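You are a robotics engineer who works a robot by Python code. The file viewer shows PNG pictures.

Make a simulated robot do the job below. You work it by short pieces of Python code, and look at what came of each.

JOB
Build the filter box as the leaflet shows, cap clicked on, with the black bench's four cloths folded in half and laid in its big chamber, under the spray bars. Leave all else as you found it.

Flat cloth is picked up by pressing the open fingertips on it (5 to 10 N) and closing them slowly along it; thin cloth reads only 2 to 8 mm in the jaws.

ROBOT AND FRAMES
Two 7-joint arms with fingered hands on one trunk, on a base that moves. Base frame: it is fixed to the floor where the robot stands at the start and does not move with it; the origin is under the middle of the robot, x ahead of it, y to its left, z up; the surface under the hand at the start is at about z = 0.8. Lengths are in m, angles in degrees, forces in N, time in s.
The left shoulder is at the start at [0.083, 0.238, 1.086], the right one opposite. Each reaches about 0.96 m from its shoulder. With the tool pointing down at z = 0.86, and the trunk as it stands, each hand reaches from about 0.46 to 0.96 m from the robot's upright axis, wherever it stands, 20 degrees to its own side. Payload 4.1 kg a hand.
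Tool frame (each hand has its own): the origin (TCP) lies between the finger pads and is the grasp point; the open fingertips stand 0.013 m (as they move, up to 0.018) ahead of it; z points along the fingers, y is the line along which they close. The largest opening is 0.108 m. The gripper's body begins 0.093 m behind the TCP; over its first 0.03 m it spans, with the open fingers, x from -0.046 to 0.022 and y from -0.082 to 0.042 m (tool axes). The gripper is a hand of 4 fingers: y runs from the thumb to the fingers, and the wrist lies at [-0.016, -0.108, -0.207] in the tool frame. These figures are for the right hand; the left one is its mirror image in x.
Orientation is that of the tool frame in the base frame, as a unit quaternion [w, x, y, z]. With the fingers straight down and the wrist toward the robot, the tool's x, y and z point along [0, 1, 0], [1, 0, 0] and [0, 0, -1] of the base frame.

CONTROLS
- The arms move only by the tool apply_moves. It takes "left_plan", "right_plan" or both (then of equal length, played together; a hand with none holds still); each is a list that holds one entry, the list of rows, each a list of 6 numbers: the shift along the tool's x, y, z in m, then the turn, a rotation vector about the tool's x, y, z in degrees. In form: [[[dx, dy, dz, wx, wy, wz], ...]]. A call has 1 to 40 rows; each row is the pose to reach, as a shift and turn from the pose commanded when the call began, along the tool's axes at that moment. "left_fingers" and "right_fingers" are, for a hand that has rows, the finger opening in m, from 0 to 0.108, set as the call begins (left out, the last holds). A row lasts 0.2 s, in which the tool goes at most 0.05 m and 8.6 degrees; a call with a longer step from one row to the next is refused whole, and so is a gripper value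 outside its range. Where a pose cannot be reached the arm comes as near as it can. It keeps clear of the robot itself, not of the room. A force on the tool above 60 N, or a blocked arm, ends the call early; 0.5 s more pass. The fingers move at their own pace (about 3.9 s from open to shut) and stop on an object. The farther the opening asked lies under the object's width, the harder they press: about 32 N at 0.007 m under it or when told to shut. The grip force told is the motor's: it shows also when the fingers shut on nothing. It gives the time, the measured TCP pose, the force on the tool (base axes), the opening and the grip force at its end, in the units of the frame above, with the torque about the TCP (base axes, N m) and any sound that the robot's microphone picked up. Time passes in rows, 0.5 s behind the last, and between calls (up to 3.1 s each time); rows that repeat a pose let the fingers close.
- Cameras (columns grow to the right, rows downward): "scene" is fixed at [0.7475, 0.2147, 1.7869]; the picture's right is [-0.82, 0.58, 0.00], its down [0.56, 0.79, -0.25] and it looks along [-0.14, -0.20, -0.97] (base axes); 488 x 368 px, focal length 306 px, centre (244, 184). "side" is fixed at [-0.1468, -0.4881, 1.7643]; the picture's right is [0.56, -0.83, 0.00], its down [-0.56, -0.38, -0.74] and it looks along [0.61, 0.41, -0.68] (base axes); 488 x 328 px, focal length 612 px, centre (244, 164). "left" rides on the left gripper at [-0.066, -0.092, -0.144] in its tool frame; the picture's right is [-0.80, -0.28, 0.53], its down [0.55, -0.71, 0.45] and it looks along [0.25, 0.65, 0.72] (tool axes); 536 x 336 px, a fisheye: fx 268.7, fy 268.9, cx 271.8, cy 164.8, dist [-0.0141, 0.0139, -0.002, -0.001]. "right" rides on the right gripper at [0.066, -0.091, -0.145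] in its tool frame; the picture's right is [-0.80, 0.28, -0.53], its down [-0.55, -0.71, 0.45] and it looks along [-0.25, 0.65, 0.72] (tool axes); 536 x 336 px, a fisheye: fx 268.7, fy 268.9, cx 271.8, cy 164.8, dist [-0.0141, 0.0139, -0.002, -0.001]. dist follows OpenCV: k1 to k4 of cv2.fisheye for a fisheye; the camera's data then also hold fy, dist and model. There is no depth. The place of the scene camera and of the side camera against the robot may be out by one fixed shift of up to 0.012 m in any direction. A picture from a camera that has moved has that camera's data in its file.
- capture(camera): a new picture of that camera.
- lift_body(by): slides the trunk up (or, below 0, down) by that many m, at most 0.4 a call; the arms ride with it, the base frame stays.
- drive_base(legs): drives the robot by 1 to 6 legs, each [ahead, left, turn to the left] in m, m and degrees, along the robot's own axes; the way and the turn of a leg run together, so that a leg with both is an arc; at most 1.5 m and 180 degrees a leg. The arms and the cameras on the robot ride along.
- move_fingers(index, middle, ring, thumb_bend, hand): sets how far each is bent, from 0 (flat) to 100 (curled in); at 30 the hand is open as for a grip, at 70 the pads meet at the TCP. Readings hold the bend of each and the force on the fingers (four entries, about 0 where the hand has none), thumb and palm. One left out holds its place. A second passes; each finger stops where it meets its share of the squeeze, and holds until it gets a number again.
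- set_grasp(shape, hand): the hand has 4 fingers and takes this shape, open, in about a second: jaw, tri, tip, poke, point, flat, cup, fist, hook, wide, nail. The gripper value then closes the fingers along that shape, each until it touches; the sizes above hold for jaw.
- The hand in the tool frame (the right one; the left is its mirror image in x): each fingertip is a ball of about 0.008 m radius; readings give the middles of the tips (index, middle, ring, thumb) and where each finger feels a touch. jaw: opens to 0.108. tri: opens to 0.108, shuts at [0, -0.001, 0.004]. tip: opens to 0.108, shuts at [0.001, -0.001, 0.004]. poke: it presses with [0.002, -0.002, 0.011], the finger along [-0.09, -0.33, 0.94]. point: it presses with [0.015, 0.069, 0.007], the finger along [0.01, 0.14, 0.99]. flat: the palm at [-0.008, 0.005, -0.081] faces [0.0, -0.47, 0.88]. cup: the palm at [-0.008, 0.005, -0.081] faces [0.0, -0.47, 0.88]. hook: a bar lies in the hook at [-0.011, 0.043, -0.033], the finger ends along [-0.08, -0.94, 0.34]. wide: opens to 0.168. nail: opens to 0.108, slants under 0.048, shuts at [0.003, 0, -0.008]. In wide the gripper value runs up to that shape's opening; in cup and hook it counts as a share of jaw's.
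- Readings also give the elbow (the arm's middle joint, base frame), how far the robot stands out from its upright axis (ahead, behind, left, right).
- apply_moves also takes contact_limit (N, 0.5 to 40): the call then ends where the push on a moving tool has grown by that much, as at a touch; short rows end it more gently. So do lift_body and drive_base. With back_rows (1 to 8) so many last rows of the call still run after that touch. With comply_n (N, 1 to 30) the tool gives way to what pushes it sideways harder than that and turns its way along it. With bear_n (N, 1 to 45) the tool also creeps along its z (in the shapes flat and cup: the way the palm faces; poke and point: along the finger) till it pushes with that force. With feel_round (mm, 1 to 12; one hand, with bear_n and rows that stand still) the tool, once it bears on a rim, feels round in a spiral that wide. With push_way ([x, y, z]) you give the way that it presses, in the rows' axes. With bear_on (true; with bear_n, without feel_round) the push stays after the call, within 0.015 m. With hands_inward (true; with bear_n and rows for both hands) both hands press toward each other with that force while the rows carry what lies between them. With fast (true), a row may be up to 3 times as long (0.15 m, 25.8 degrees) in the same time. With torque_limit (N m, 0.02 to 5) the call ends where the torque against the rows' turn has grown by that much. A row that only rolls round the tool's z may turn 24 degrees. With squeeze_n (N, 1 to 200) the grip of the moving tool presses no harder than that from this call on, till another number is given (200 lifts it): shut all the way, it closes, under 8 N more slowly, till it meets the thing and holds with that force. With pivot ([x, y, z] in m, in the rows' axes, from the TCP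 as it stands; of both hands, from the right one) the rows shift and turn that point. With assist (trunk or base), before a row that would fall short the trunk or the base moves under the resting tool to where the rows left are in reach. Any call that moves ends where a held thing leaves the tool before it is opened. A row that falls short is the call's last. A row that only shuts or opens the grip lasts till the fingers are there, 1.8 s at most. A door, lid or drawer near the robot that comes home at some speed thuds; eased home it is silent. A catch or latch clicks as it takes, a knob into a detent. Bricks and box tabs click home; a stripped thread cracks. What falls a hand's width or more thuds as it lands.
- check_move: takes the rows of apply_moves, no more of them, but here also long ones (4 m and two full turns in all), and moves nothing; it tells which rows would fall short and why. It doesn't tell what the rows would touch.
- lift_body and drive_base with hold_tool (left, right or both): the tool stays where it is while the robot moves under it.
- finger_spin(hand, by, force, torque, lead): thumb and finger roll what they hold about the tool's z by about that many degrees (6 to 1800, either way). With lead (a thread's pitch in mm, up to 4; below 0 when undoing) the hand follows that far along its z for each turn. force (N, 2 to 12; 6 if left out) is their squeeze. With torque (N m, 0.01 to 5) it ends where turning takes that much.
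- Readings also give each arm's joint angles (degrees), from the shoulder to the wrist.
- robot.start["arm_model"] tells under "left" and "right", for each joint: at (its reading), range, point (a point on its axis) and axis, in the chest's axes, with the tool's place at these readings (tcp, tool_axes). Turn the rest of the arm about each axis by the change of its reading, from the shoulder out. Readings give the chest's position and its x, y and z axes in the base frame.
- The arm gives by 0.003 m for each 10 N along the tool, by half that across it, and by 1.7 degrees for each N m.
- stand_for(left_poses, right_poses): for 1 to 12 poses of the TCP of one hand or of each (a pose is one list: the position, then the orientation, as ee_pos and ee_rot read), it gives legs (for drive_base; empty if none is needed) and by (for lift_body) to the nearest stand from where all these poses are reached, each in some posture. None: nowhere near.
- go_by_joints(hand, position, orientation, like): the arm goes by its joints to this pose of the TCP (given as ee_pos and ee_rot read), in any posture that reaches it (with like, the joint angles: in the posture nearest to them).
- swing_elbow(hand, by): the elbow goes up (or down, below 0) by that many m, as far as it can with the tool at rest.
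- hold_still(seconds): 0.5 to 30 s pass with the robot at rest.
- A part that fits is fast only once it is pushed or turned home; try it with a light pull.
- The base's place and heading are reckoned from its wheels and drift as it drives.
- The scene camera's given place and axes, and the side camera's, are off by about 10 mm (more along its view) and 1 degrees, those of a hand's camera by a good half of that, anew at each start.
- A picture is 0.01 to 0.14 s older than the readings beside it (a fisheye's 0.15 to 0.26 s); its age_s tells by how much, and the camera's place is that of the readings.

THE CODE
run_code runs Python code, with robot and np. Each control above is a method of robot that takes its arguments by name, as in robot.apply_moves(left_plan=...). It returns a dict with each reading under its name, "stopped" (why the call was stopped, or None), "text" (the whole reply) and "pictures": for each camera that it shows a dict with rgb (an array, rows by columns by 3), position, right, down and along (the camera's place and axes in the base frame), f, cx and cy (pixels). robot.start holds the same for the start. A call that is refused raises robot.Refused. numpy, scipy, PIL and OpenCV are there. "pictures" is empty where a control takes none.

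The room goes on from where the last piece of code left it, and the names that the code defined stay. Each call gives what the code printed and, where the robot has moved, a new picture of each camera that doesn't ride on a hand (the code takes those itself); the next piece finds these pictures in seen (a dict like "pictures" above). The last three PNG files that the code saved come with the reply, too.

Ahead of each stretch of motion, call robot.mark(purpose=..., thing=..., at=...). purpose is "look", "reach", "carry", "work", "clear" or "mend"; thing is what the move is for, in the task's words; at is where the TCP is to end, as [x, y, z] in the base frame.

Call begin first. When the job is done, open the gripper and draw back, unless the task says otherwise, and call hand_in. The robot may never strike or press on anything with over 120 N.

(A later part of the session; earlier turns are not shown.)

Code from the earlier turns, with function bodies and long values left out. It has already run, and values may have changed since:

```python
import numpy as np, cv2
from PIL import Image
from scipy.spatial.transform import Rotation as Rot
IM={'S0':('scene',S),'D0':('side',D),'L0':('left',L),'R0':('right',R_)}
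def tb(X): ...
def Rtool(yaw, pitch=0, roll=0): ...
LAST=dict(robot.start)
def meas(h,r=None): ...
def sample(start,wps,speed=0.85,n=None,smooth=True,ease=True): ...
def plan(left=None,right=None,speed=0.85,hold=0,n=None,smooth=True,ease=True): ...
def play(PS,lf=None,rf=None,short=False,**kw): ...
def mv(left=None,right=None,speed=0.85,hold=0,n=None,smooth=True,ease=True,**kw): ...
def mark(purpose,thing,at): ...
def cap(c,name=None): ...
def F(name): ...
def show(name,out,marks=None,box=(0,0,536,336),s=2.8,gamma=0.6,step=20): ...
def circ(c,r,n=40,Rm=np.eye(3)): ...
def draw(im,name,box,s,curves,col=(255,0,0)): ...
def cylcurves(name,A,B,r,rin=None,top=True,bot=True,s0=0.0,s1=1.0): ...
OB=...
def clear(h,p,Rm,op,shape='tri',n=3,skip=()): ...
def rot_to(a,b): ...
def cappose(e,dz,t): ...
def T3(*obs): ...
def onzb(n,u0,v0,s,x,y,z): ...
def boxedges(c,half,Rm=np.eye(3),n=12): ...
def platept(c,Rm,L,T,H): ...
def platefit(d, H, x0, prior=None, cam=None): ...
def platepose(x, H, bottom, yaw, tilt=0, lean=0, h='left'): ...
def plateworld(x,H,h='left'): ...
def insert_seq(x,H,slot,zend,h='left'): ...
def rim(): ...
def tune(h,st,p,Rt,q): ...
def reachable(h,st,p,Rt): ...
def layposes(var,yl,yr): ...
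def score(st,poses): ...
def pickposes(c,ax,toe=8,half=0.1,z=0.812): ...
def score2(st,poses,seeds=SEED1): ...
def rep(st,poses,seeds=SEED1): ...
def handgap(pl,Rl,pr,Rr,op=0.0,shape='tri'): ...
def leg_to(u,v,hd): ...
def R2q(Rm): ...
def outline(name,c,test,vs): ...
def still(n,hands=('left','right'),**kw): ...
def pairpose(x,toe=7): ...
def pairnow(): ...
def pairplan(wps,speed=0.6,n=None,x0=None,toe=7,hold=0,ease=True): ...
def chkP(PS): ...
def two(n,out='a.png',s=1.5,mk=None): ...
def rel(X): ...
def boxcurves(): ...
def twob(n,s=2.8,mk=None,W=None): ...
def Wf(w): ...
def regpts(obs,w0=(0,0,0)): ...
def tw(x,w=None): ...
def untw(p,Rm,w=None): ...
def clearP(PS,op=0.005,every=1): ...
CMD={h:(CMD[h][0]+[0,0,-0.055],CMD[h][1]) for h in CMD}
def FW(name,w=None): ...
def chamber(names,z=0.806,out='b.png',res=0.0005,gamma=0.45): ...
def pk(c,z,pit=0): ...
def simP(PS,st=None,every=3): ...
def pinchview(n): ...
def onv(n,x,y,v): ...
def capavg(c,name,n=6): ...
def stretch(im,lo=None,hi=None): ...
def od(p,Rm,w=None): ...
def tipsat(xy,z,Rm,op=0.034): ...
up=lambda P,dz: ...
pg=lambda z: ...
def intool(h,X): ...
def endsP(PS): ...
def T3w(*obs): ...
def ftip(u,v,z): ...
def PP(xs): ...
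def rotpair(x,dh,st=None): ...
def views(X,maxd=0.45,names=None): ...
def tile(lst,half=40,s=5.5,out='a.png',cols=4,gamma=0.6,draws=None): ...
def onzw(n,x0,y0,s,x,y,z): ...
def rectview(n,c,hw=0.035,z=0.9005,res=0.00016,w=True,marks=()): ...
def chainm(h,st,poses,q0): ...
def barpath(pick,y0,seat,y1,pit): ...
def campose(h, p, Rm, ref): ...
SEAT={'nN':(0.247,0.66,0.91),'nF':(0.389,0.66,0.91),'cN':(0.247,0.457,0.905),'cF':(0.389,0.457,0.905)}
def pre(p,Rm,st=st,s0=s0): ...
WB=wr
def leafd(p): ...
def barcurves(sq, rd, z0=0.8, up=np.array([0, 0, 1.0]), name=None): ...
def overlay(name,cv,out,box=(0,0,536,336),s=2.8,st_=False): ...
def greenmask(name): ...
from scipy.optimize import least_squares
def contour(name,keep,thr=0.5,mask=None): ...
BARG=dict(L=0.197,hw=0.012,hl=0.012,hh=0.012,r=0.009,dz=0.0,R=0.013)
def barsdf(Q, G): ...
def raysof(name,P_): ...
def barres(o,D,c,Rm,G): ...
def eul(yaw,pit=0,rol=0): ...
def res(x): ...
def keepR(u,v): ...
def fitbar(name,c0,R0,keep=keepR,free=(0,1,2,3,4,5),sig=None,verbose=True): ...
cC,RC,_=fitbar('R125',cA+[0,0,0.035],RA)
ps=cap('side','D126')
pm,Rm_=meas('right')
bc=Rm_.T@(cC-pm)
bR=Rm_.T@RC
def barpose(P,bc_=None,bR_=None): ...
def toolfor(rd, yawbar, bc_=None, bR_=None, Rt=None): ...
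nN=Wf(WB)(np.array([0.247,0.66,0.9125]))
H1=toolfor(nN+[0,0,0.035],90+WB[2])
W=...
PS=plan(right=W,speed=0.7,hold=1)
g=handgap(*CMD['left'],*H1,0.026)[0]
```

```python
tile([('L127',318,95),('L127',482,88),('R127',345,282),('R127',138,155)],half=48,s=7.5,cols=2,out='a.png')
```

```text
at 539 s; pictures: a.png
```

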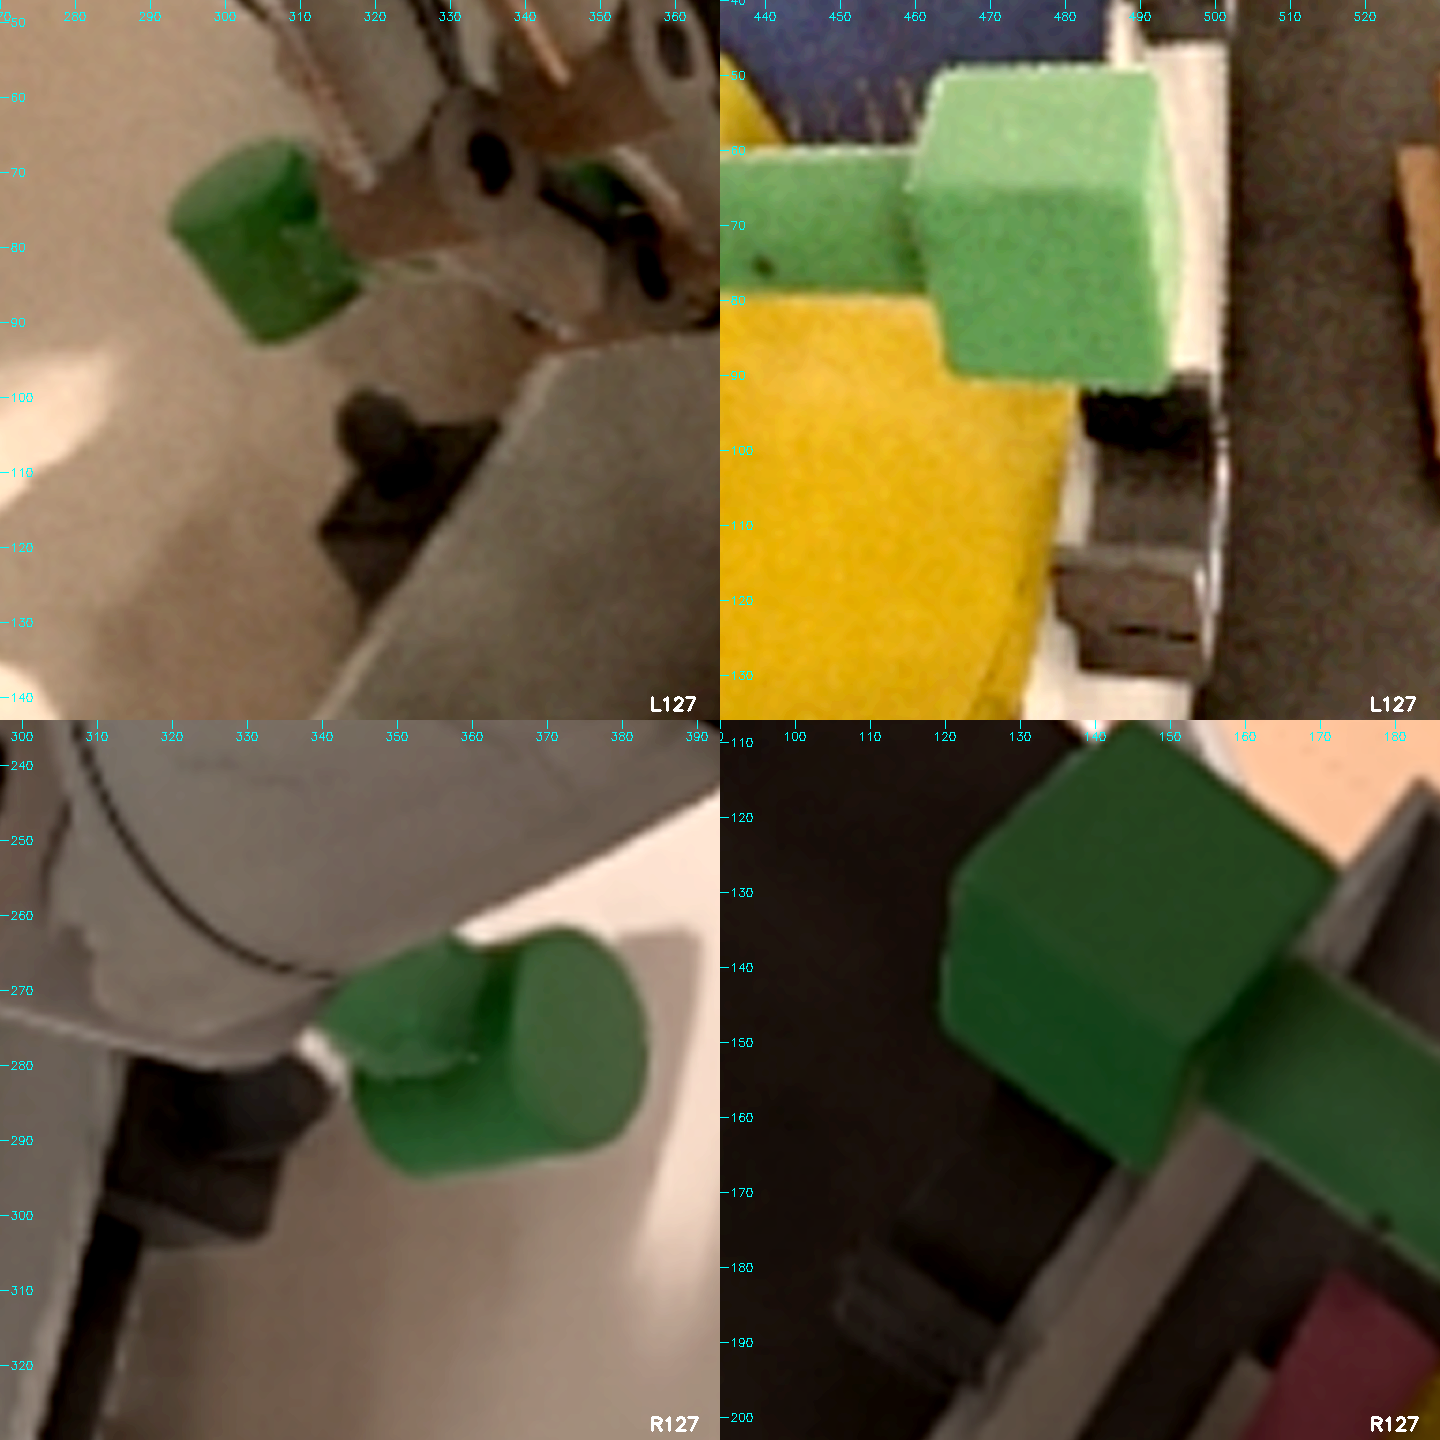

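```python
def contour2(name,keep):
    im=cv2.GaussianBlur(IM[name][1]['rgb'].astype(np.float32),(0,0),0.5); g=im[...,1]-im[...,0]
    k=np.ones((5,5),np.uint8); hi=cv2.dilate(g,k); lo=cv2.erode(g,k)
    gn=np.where((hi>5)&(lo<0),(g-lo)/np.maximum(hi-lo,1e-3),(g>2)*1.0).astype(np.float32)
    S=4; gn=cv2.resize(gn,None,fx=S,fy=S,interpolation=cv2.INTER_LINEAR)
    cs,_=cv2.findContours((gn>0.5).astype(np.uint8),cv2.RETR_LIST,cv2.CHAIN_APPROX_NONE)
    P_=np.vstack([c[:,0,:] for c in cs if len(c)>120]).astype(float)[::5]; P_=(P_+0.5)/S-0.5
    return P_[keep(P_[:,0],P_[:,1])]
def fitbar2(names,keeps,c0,R0,free=(0,1,2,3,4,5),sig=None):
    Ps=[contour2(n,k) for n,k in zip(names,keeps)]; OD=[raysof(n,P_) for n,P_ in zip(names,Ps)]; sc=np.array([.001,.001,.001,.5,.5,1.])
    sig=np.array([1e3]*6) if sig is None else np.array(sig)
    def pose(z):
        x=np.zeros(6); x[list(free)]=z; y=x*sc; return c0+y[:3],R0@eul(y[3],y[4],y[5]),x
    def res(z):
        c,Rm,x=pose(z); return np.r_[np.concatenate([barres(o,D,c,Rm,BARG)*1000 for o,D in OD]),x/sig]
    r=least_squares(res,np.zeros(len(free)),loss='soft_l1',f_scale=0.3); c,Rm,x=pose(r.x)
    print(names,'n',[len(p) for p in Ps],'rms %.2f'%np.std(r.fun),'sq',c.round(4),'rd',(c+Rm[:,0]*BARG['L']).round(4),'ypr',Rot.from_matrix(Rm).as_euler('ZYX',degrees=True).round(2))
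    return c,Rm,Ps
keepR2=lambda u,v:((u>100)&(u<250)&(v>95)&(v<235))|((u>340)&(u<390)&(v>258)&(v<300)&((u>363)|(v>281)))
keepL2=lambda u,v:((u>395)&(u<500)&(v>44)&(v<98))|((u>285)&(u<318)&(v>60)&(v<98)&((u<309)|(v>85)))
P0=meas('right'); c0,rd0,R0_=barpose(P0); print('pred',c0.round(4),rd0.round(4),Rot.from_matrix(R0_).as_euler('ZYX',degrees=True).round(2))
cR,RR,PR=fitbar2(['R127'],[keepR2],c0,R0_); cL,RL,PL=fitbar2(['L127'],[keepL2],c0,R0_)
print('in tool',(P0[1].T@(cR-P0[0])).round(4),(P0[1].T@(cR+RR[:,0]*0.197-P0[0])).round(4))
def seatcurves(name,n,cr,yaw,z0=0.9005):
    Rz=Rot.from_euler('z',yaw,degrees=True).as_matrix(); n=np.array([n[0],n[1],z0]); cr=np.array([cr[0],cr[1],z0])
    cv=cylcurves(name,n+[0,0,0.013],n,0.0075)+[circ(n+[0,0,0.017],0.005)]
    sq=np.array([[-1,-1,0],[1,-1,0],[1,1,0],[-1,1,0],[-1,-1,0.]])
    cv+=[n+(sq*0.014)@Rz.T, cr+(sq*[0.013,0.008,0])@Rz.T]
    for s_ in (-1,1): cv+=boxedges(cr+Rz@[s_*0.016,0,0.006],(0.003,0.008,0.006),Rz,n=2)
    return cv
def panel(items,out='a.png',half=40,s=9,cols=2):
    ims=[]
    for n,u,v,cv in items:
        u=int(np.clip(u,half,536-half)); v=int(np.clip(v,half,336-half)); box=(u-half,v-half,u+half,v+half)
        im=np.ascontiguousarray(stretch(show(n,None,box=box,s=s,gamma=0.45,step=10))); draw(im,n,np.array(box),s,cv); ims.append(im)
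    while len(ims)%cols: ims.append(np.zeros_like(ims[0]))
    Image.fromarray(np.vstack([np.hstack(ims[i:i+cols]) for i in range(0,len(ims),cols)])).save(out)
nO=Wf(WB)(np.array([0.247,0.66,0.9])); cO=Wf(WB)(np.array([0.247,0.457,0.9]))
cvL=seatcurves('L127',nO,cO,WB[2])+barcurves(cL,cL+RL[:,0]*0.197,up=RL[:,2],name='L127')
cvR=seatcurves('R127',nO,cO,WB[2])+barcurves(cR,cR+RR[:,0]*0.197,up=RR[:,2],name='R127')
panel([('L127',318,95,cvL),('L127',482,92,cvL),('R127',345,282,cvR),('R127',138,158,cvR)])
```

```text
pred [0.2559 0.4553 0.9477] [0.2597 0.6523 0.9469] [88.91  0.21 -1.59]
['R127'] n [318] rms 0.39 sq [0.2511 0.4553 0.9441] rd [0.2638 0.6518 0.9494] ypr [86.28 -1.53  0.09]
['L127'] n [241] rms 0.34 sq [0.2514 0.454  0.9454] rd [0.263  0.6506 0.9491] ypr [86.61 -1.08  0.41]
in tool [0.0999 0.0022 0.0058] [-0.0969 -0.0054  0.0009]
at 539 s; pictures: a.png
```

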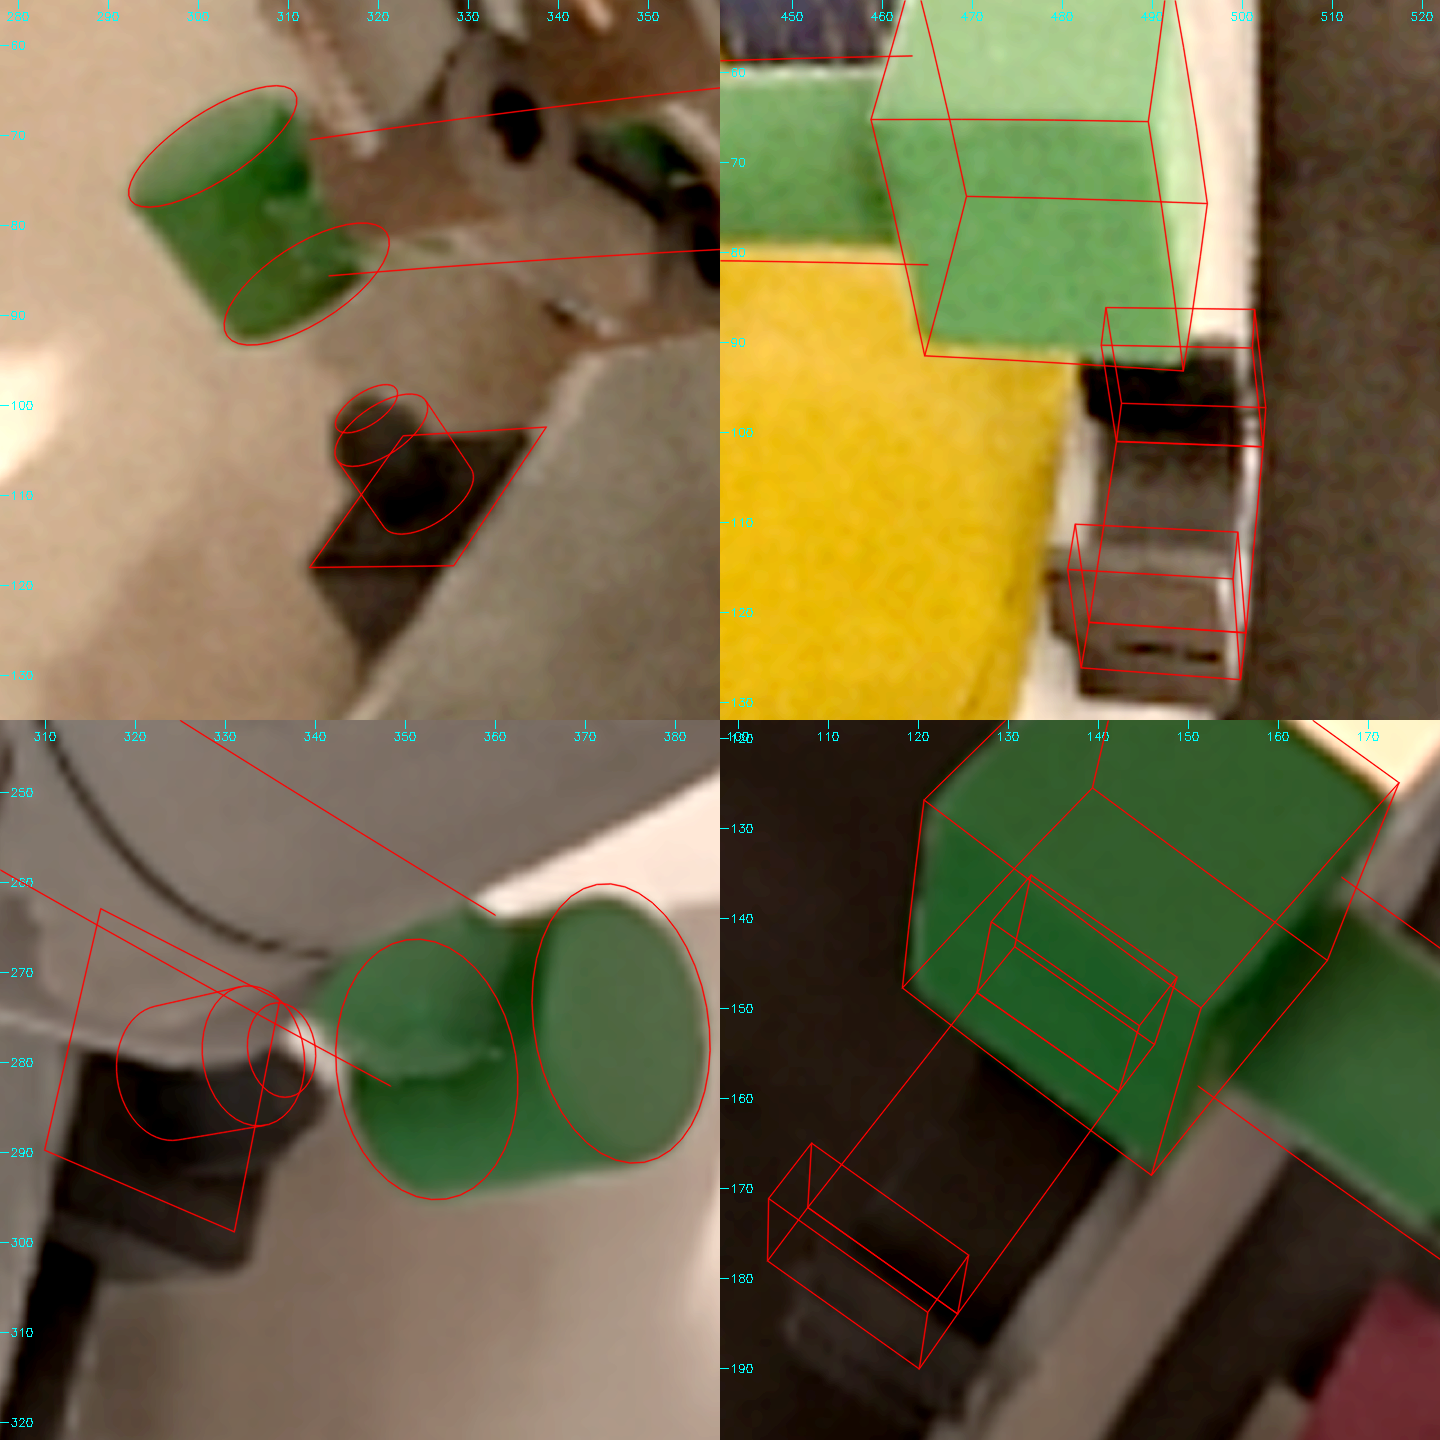

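```python
def big(n,u,v,half,s,lo=None,hi=None):
    box=(u-half,v-half,u+half,v+half); return np.ascontiguousarray(stretch(show(n,None,box=box,s=s,gamma=0.45,step=5),lo,hi))
ims=[big('L127',324,110,22,16,40,170),big('L127',488,110,22,16,40,190),big('R127',328,290,22,16,60,150),big('R127',125,176,22,16,75,125)]
Image.fromarray(np.vstack([np.hstack(ims[:2]),np.hstack(ims[2:])])).save('a.png')
print(tb(F('L127')['position']),tb(F('R127')['position']))
```

```text
[0.06705039 0.41813761 1.0686192 ] [0.34397821 0.48704514 1.09274663]
at 539 s; pictures: a.png
```

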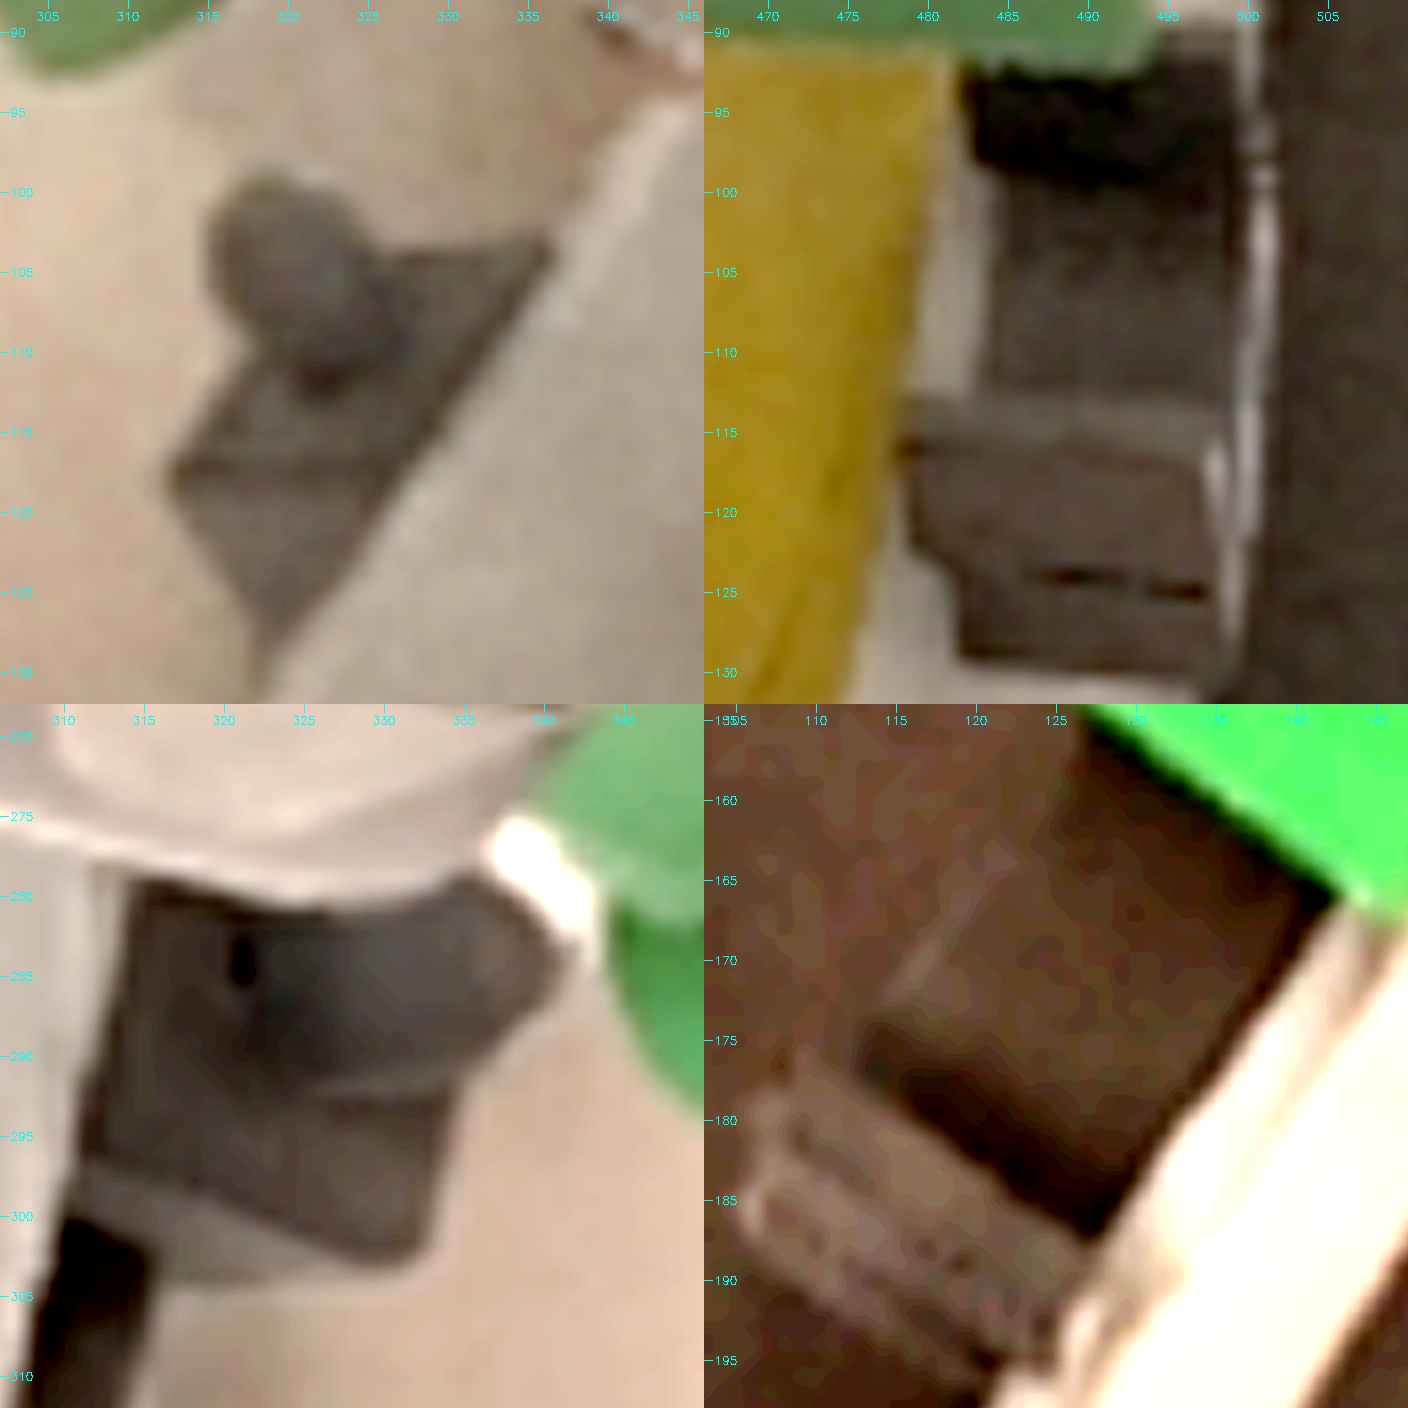

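```python
print('apex',T3(('L127',302,88,16,255,190),('R127',306,268,16,565,258)))
for z in (0.898,0.9005,0.903):
    print(z,'L pad(-u,+v)',onzb('L127',302,88,16,168,476,z),'far edge',onzb('L127',302,88,16,400,246,z),onzb('L127',302,88,16,545,238,z),'near edge',onzb('L127',302,88,16,390,468,z))
    print('   R pad(+u,+v)',onzb('R127',306,268,16,428,565,z),'edge+u',onzb('R127',306,268,16,80,456,z),'edge+v',onzb('R127',306,268,16,455,400,z))
    print('   L cradle floor far edge',onzb('L127',466,88,16,290,178,z),onzb('L127',466,88,16,520,195,z),' R floor/cheek',onzb('R127',103,154,16,160,320,z),onzb('R127',103,154,16,425,480,z))
for z in (0.912,0.915,0.918,0.921):
    print(z,'apex L',onzb('L127',302,88,16,255,190,z),'R',onzb('R127',306,268,16,565,258,z))
    print('   L near cheek top: inner',onzb('L127',466,88,16,195,395,z),onzb('L127',466,88,16,500,412,z),'outer',onzb('L127',466,88,16,195,440,z),onzb('L127',466,88,16,500,460,z),'| R far cheek outer',onzb('R127',103,154,16,35,520,z),onzb('R127',103,154,16,300,670,z),'inner',onzb('R127',103,154,16,80,355,z),onzb('R127',103,154,16,390,540,z))
```

```text
apex (array([0.2624, 0.6572, 0.9165]), 1.8)
0.898 L pad(-u,+v) [0.2483 0.6687 0.898 ] far edge [0.2755 0.6599 0.898 ] [0.2752 0.6438 0.898 ] near edge [0.2484 0.6442 0.898 ]
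   R pad(+u,+v) [0.2761 0.6704 0.898 ] edge+u [0.2777 0.6416 0.898 ] edge+v [0.2651 0.6701 0.898 ]
   L cradle floor far edge [0.2744 0.4583 0.898 ] [0.2733 0.4438 0.898 ]  R floor/cheek [0.2663 0.4434 0.898 ] [0.2655 0.4587 0.898 ]
0.9005 L pad(-u,+v) [0.2456 0.665  0.9005] far edge [0.2724 0.6564 0.9005] [0.2721 0.6405 0.9005] near edge [0.2458 0.6409 0.9005]
   R pad(+u,+v) [0.2769 0.668  0.9005] edge+u [0.2785 0.6396 0.9005] edge+v [0.2661 0.6677 0.9005]
   L cradle floor far edge [0.2713 0.4577 0.9005] [0.2703 0.4434 0.9005]  R floor/cheek [0.2673 0.4439 0.9005] [0.2665 0.459  0.9005]
0.903 L pad(-u,+v) [0.243  0.6614 0.903 ] far edge [0.2694 0.6528 0.903 ] [0.2691 0.6372 0.903 ] near edge [0.2431 0.6376 0.903 ]
   R pad(+u,+v) [0.2778 0.6657 0.903 ] edge+u [0.2794 0.6376 0.903 ] edge+v [0.2671 0.6654 0.903 ]
   L cradle floor far edge [0.2683 0.4571 0.903 ] [0.2672 0.443  0.903 ]  R floor/cheek [0.2683 0.4445 0.903 ] [0.2675 0.4594 0.903 ]
0.912 apex L [0.267  0.6612 0.912 ] R [0.2594 0.6638 0.912 ]
   L near cheek top: inner [0.2402 0.4587 0.912 ] [0.2398 0.4419 0.912 ] outer [0.2369 0.4583 0.912 ] [0.2364 0.4416 0.912 ] | R far cheek outer [0.283  0.4471 0.912 ] [0.2818 0.4607 0.912 ] inner [0.2755 0.4445 0.912 ] [0.2744 0.4609 0.912 ]
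0.915 apex L [0.2632 0.6566 0.915 ] R [0.2608 0.6609 0.915 ]
   L near cheek top: inner [0.2369 0.4579 0.915 ] [0.2365 0.4414 0.915 ] outer [0.2336 0.4575 0.915 ] [0.2332 0.4412 0.915 ] | R far cheek outer [0.284  0.4478 0.915 ] [0.2829 0.4612 0.915 ] inner [0.2766 0.4452 0.915 ] [0.2756 0.4613 0.915 ]
0.918 apex L [0.2594 0.6519 0.918 ] R [0.2622 0.6579 0.918 ]
   L near cheek top: inner [0.2336 0.4572 0.918 ] [0.2332 0.441  0.918 ] outer [0.2304 0.4568 0.918 ] [0.2299 0.4407 0.918 ] | R far cheek outer [0.285  0.4485 0.918 ] [0.2839 0.4616 0.918 ] inner [0.2777 0.4459 0.918 ] [0.2767 0.4618 0.918 ]
0.921 apex L [0.2555 0.6473 0.921 ] R [0.2637 0.655  0.921 ]
   L near cheek top: inner [0.2303 0.4564 0.921 ] [0.2299 0.4405 0.921 ] outer [0.2271 0.456  0.921 ] [0.2267 0.4403 0.921 ] | R far cheek outer [0.2861 0.4491 0.921 ] [0.2849 0.462  0.921 ] inner [0.2789 0.4466 0.921 ] [0.2779 0.4622 0.921 ]
at 539 s; pictures: none, as the robot has not moved
```

```python
def align(c,Rb,rd_t,yaw_t,pitch_t=0.0,roll_t=None):
    # returns the commanded tool pose that takes the bar (cube centre c, axes Rb as measured now) to the target
    y,p_,r_=Rot.from_matrix(Rb).as_euler('ZYX',degrees=True)
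    Rt=Rot.from_euler('ZYX',[yaw_t,pitch_t,r_ if roll_t is None else roll_t],degrees=True).as_matrix(); dR=Rt@Rb.T
    rd=c+Rb[:,0]*BARG['L']; pm,Rm=meas('right'); pn=np.asarray(rd_t)+dR@(pm-rd)
    return CMD['right'][0]+(pn-pm), dR@CMD['right'][1]
NIP1=np.array([0.2622,0.6565]); 
T1=align(cR,RR,[*NIP1,0.934],89.35,0.0)
print(T1[0],CMD['right'][0])
r=mv(right=[T1],n=3,hold=1)
capavg('left','L128'); capavg('right','R128')
def both(n,c0,R0,kR=keepR2,kL=None):
    cR,RR,PR=fitbar2(['R%d'%n],[kR],c0,R0)
    out=[cR,RR]
    if kL is not None:
        cL,RL,PL=fitbar2(['L%d'%n],[kL],c0,R0); out+=[cL,RL]
    return out
R0_=Rot.from_euler('ZYX',[89.35,0,0],degrees=True).as_matrix(); c0=np.array([*NIP1,0.934])-R0_[:,0]*0.197
keepL2=lambda u,v:((u>395)&(u<505)&(v>44)&(v<112))|((u>285)&(u<325)&(v>60)&(v<108)&((u<312)|(v>93)))
cR,RR,cL,RL=both(128,c0,R0_,kL=keepL2)
cvL=seatcurves('L128',NIP1-[0,0.001],[0.260,0.451],-0.65,0.898)+barcurves(cL,cL+RL[:,0]*0.197,up=RL[:,2])
cvR=seatcurves('R128',NIP1,[0.260,0.451],-0.65,0.898)+barcurves(cR,cR+RR[:,0]*0.197,up=RR[:,2])
panel([('L128',318,100,cvL),('L128',482,97,cvL),('R128',345,282,cvR),('R128',138,158,cvR)])
panel([('L128',318,100,[]),('L128',482,97,[]),('R128',345,282,[]),('R128',138,158,[])],out='b.png')
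```

```text
[0.2590294  0.55804572 0.93807957] [0.25548481 0.55361474 0.95086435]
t 540.3 stopped: None
  TEXT: right joints allow a turn about the tool's z of: [170.0, -150.0]
  right p [0.2594 0.5591 0.9378] yaw -178.4 z [ 0.005 -0.025 -1.   ] F [-0.1 -0.7  0.3] T [0.19 0.03 0.16] open 0.0106 grip 22.2 [9.6, 11.0, 0.0, 0.1, 20.6, 0.0]
    q [43.5, 33.7, -50.9, 106.1, 88.3, -83.7, -58.7] elbow [0.466 0.252 1.132] tips [[0.0084, 0.0135, 0.0037], [-0.0115, 0.0117, 0.0041], [-0.0269, -0.005, -0.0712], [-0.0001, -0.0142, 0.0022]] chest z 1.3462
['R128'] n [316] rms 0.40 sq [0.2576 0.4598 0.9351] rd [0.2657 0.6566 0.9346] ypr [87.65  0.16  1.42]
['L128'] n [229] rms 0.31 sq [0.2567 0.4583 0.9352] rd [0.2652 0.6552 0.9353] ypr [ 8.752e+01 -3.000e-02  2.690e+00]
at 540 s; pictures: scene, side, a.png, b.png
```

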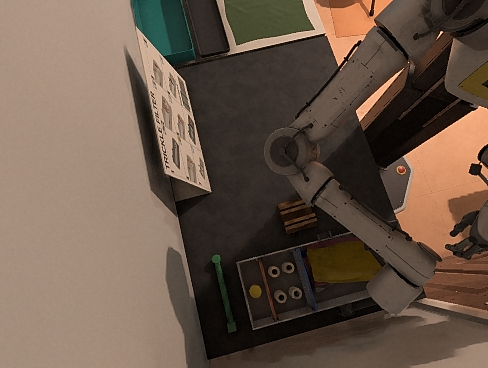

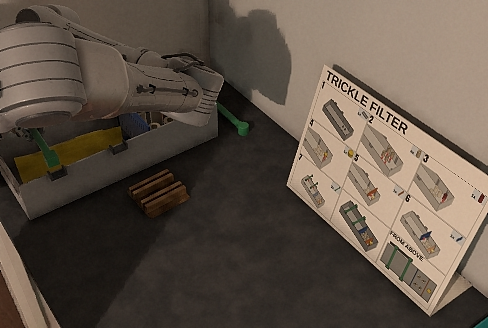

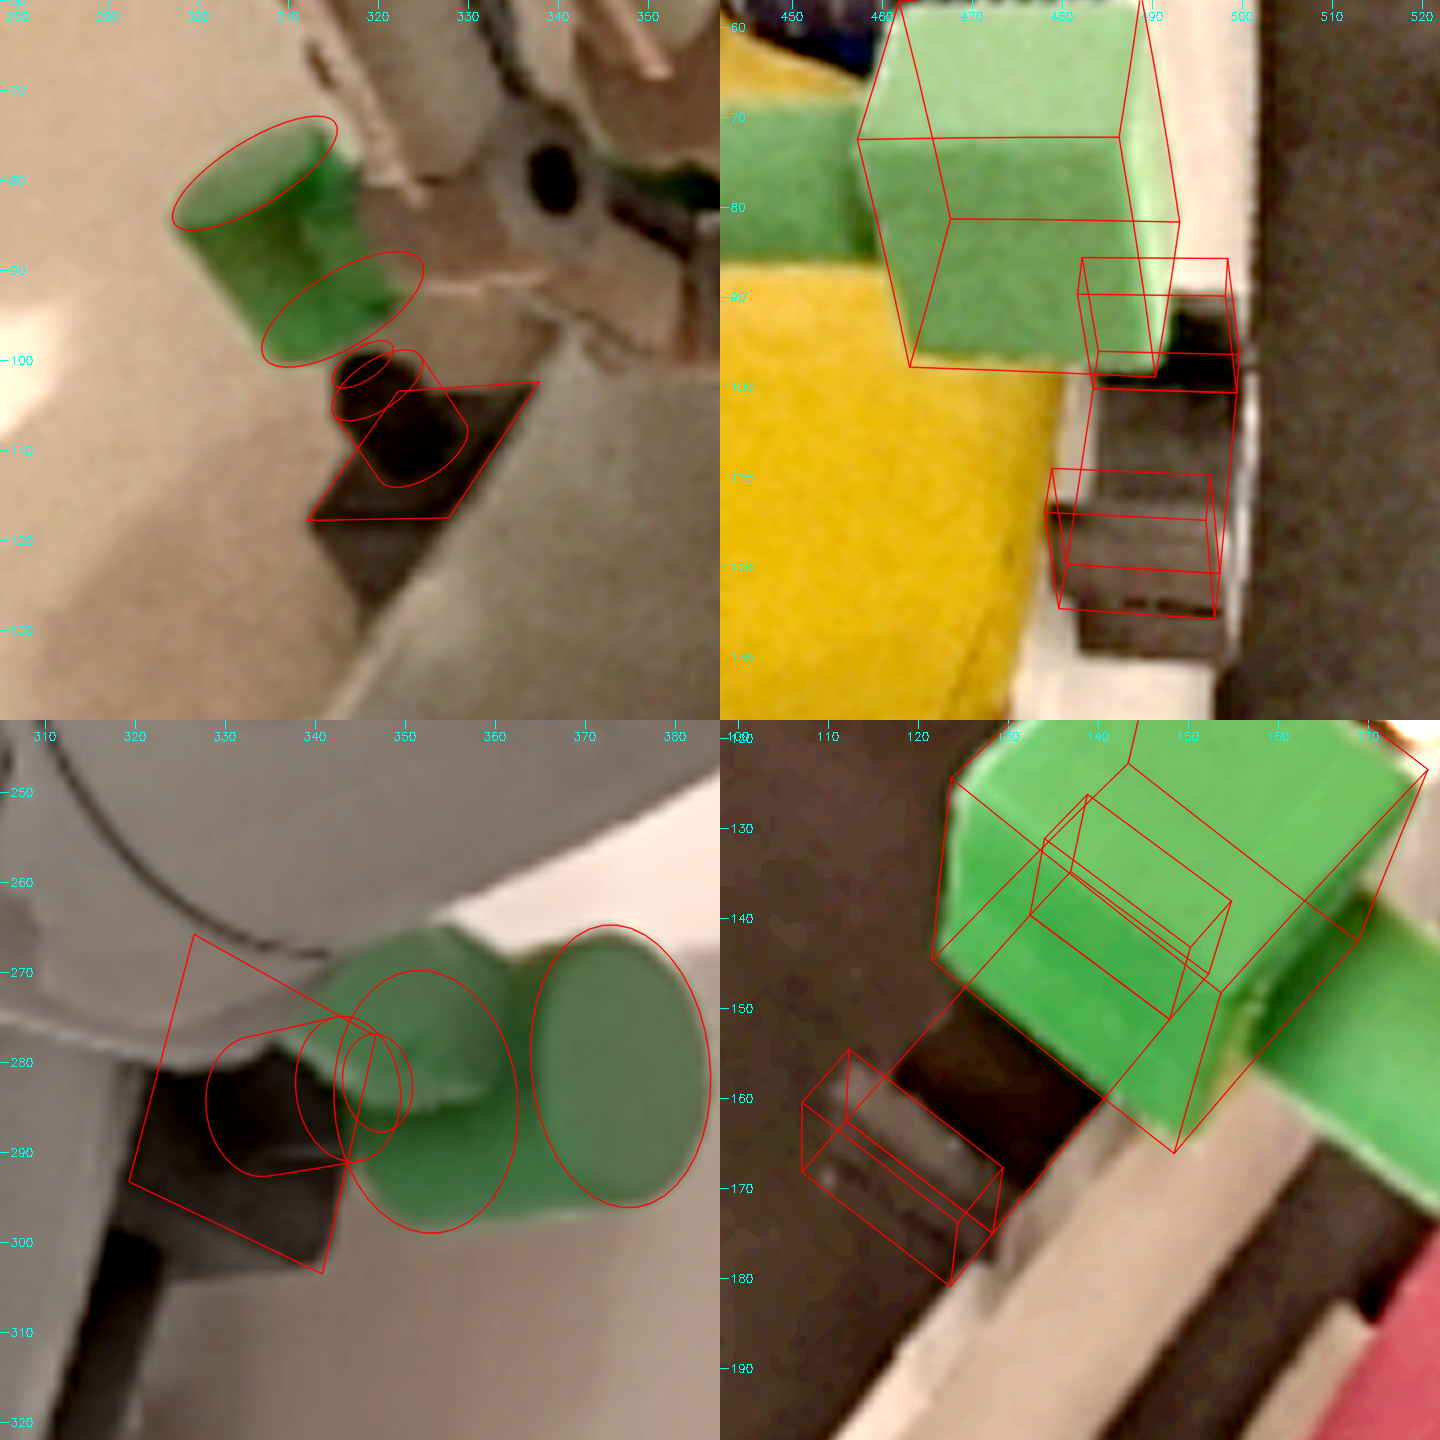

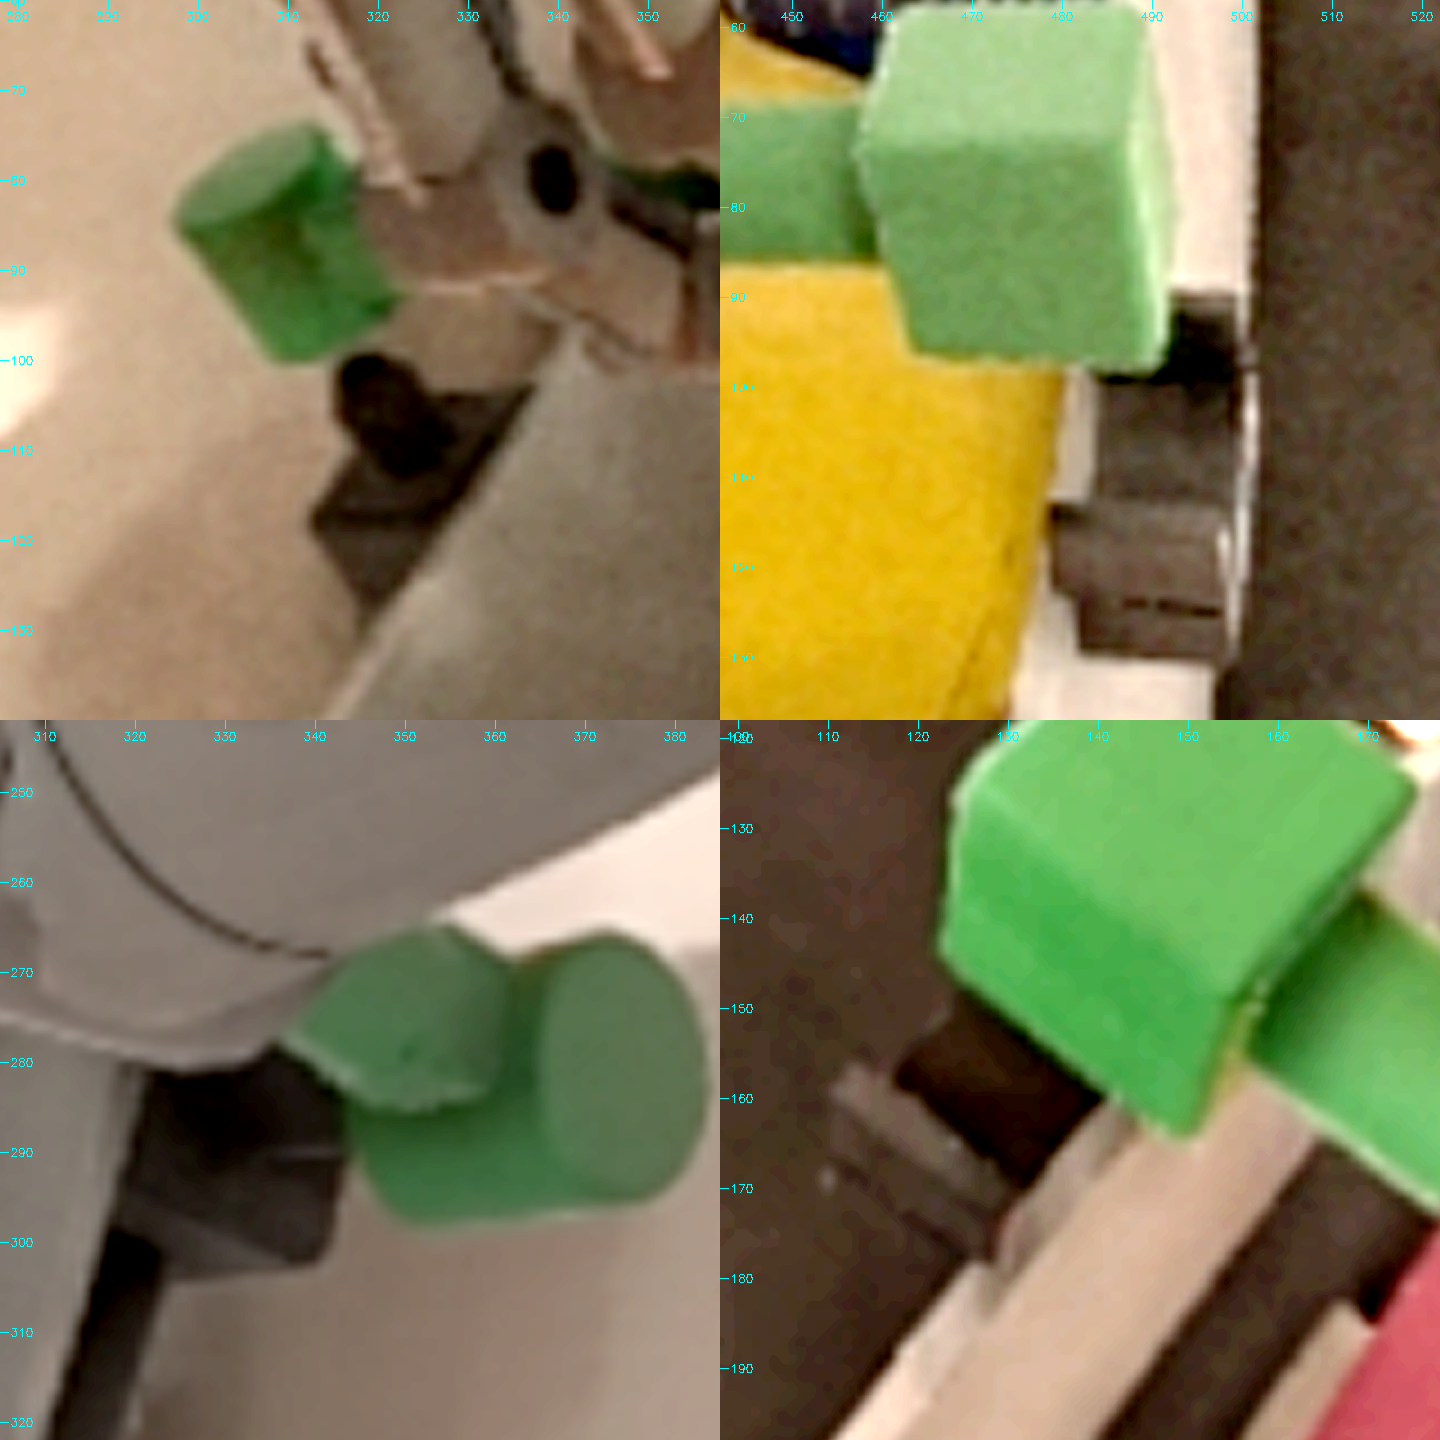

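```python
capavg('right','R129',2)
cR,RR=both(129,cR,RR)
print('shift since last',)
yaw_now=Rot.from_matrix(RR).as_euler('ZYX',degrees=True)
Ta=align(cR,RR,[*NIP1,0.931],89.4,0.3,0.8); Tb=(Ta[0]+[0,0,-0.024],Ta[1])
print(Ta[0],CMD['right'][0],yaw_now)
if np.linalg.norm(Ta[0]-CMD['right'][0])<0.009 and abs(yaw_now[0]-89.4)<4:
    PS={'right':sample(CMD['right'],[Ta],n=2,ease=False)+sample(Ta,[Tb],n=8,ease=False)}
    r=play(PS,contact_limit=7)
    capavg('left','L130'); capavg('right','R130')
    keepL2=lambda u,v:((u>395)&(u<505)&(v>44)&(v<112))|((u>285)&(u<325)&(v>60)&(v<120)&((u<314)|(v>105)))
    dz=meas('right')[0][2]-Ta[0][2]
    R0_=Rot.from_euler('ZYX',[89.35,0,0],degrees=True).as_matrix(); c0=np.array([*NIP1,0.931+dz])-R0_[:,0]*0.197
    cR,RR,cL,RL=both(130,c0,R0_,kL=keepL2)
    panel([('L130',318,100,[]),('L130',482,100,[]),('R130',345,282,[]),('R130',138,150,[])],out='b.png')
```

```text
['R129'] n [318] rms 0.41 sq [0.2577 0.4598 0.9352] rd [0.2656 0.6566 0.9345] ypr [87.7   0.19  1.18]
shift since last
[0.25854721 0.55777743 0.93471594] [0.2590294  0.55804572 0.93807957] [87.7015586   0.1902688   1.18195281]
t 542.8 stopped: stopped in row 10 (right hand): the force on the tool changed by as much as was asked; the commanded pose now lies on the row's line, as far along as the tool got
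  TEXT: right joints allow a turn about the tool's z of: [160.0, -150.0] | stopped in row 10 (right hand): the force on the tool changed by as much as was asked; the commanded pose now lies on the row's line, as far along as the tool got
  right p [0.259  0.5588 0.9185] yaw -176.5 z [ 0.012 -0.029 -0.999] F [ 0.5 -0.1  0.9] T [0.2  0.11 0.16] open 0.011 grip 22.2 [9.2, 11.8, 0.1, 0.0, 21.0, 0.0]
    q [43.2, 32.7, -52.4, 103.7, 87.5, -83.6, -61.7] elbow [0.461 0.255 1.126] tips [[0.0084, 0.0135, 0.0037], [-0.0096, 0.0119, 0.0026], [-0.0269, -0.005, -0.0712], [0.0, -0.0126, 0.0029]] chest z 1.3461
['R130'] n [303] rms 0.28 sq [0.2596 0.4591 0.9194] rd [0.2615 0.656  0.9123] ypr [89.46  2.06  0.23]
['L130'] n [243] rms 1.43 sq [0.2562 0.4568 0.9247] rd [0.2602 0.6534 0.9128] ypr [88.82  3.46 -3.41]
at 543 s; pictures: scene, side, b.png
```

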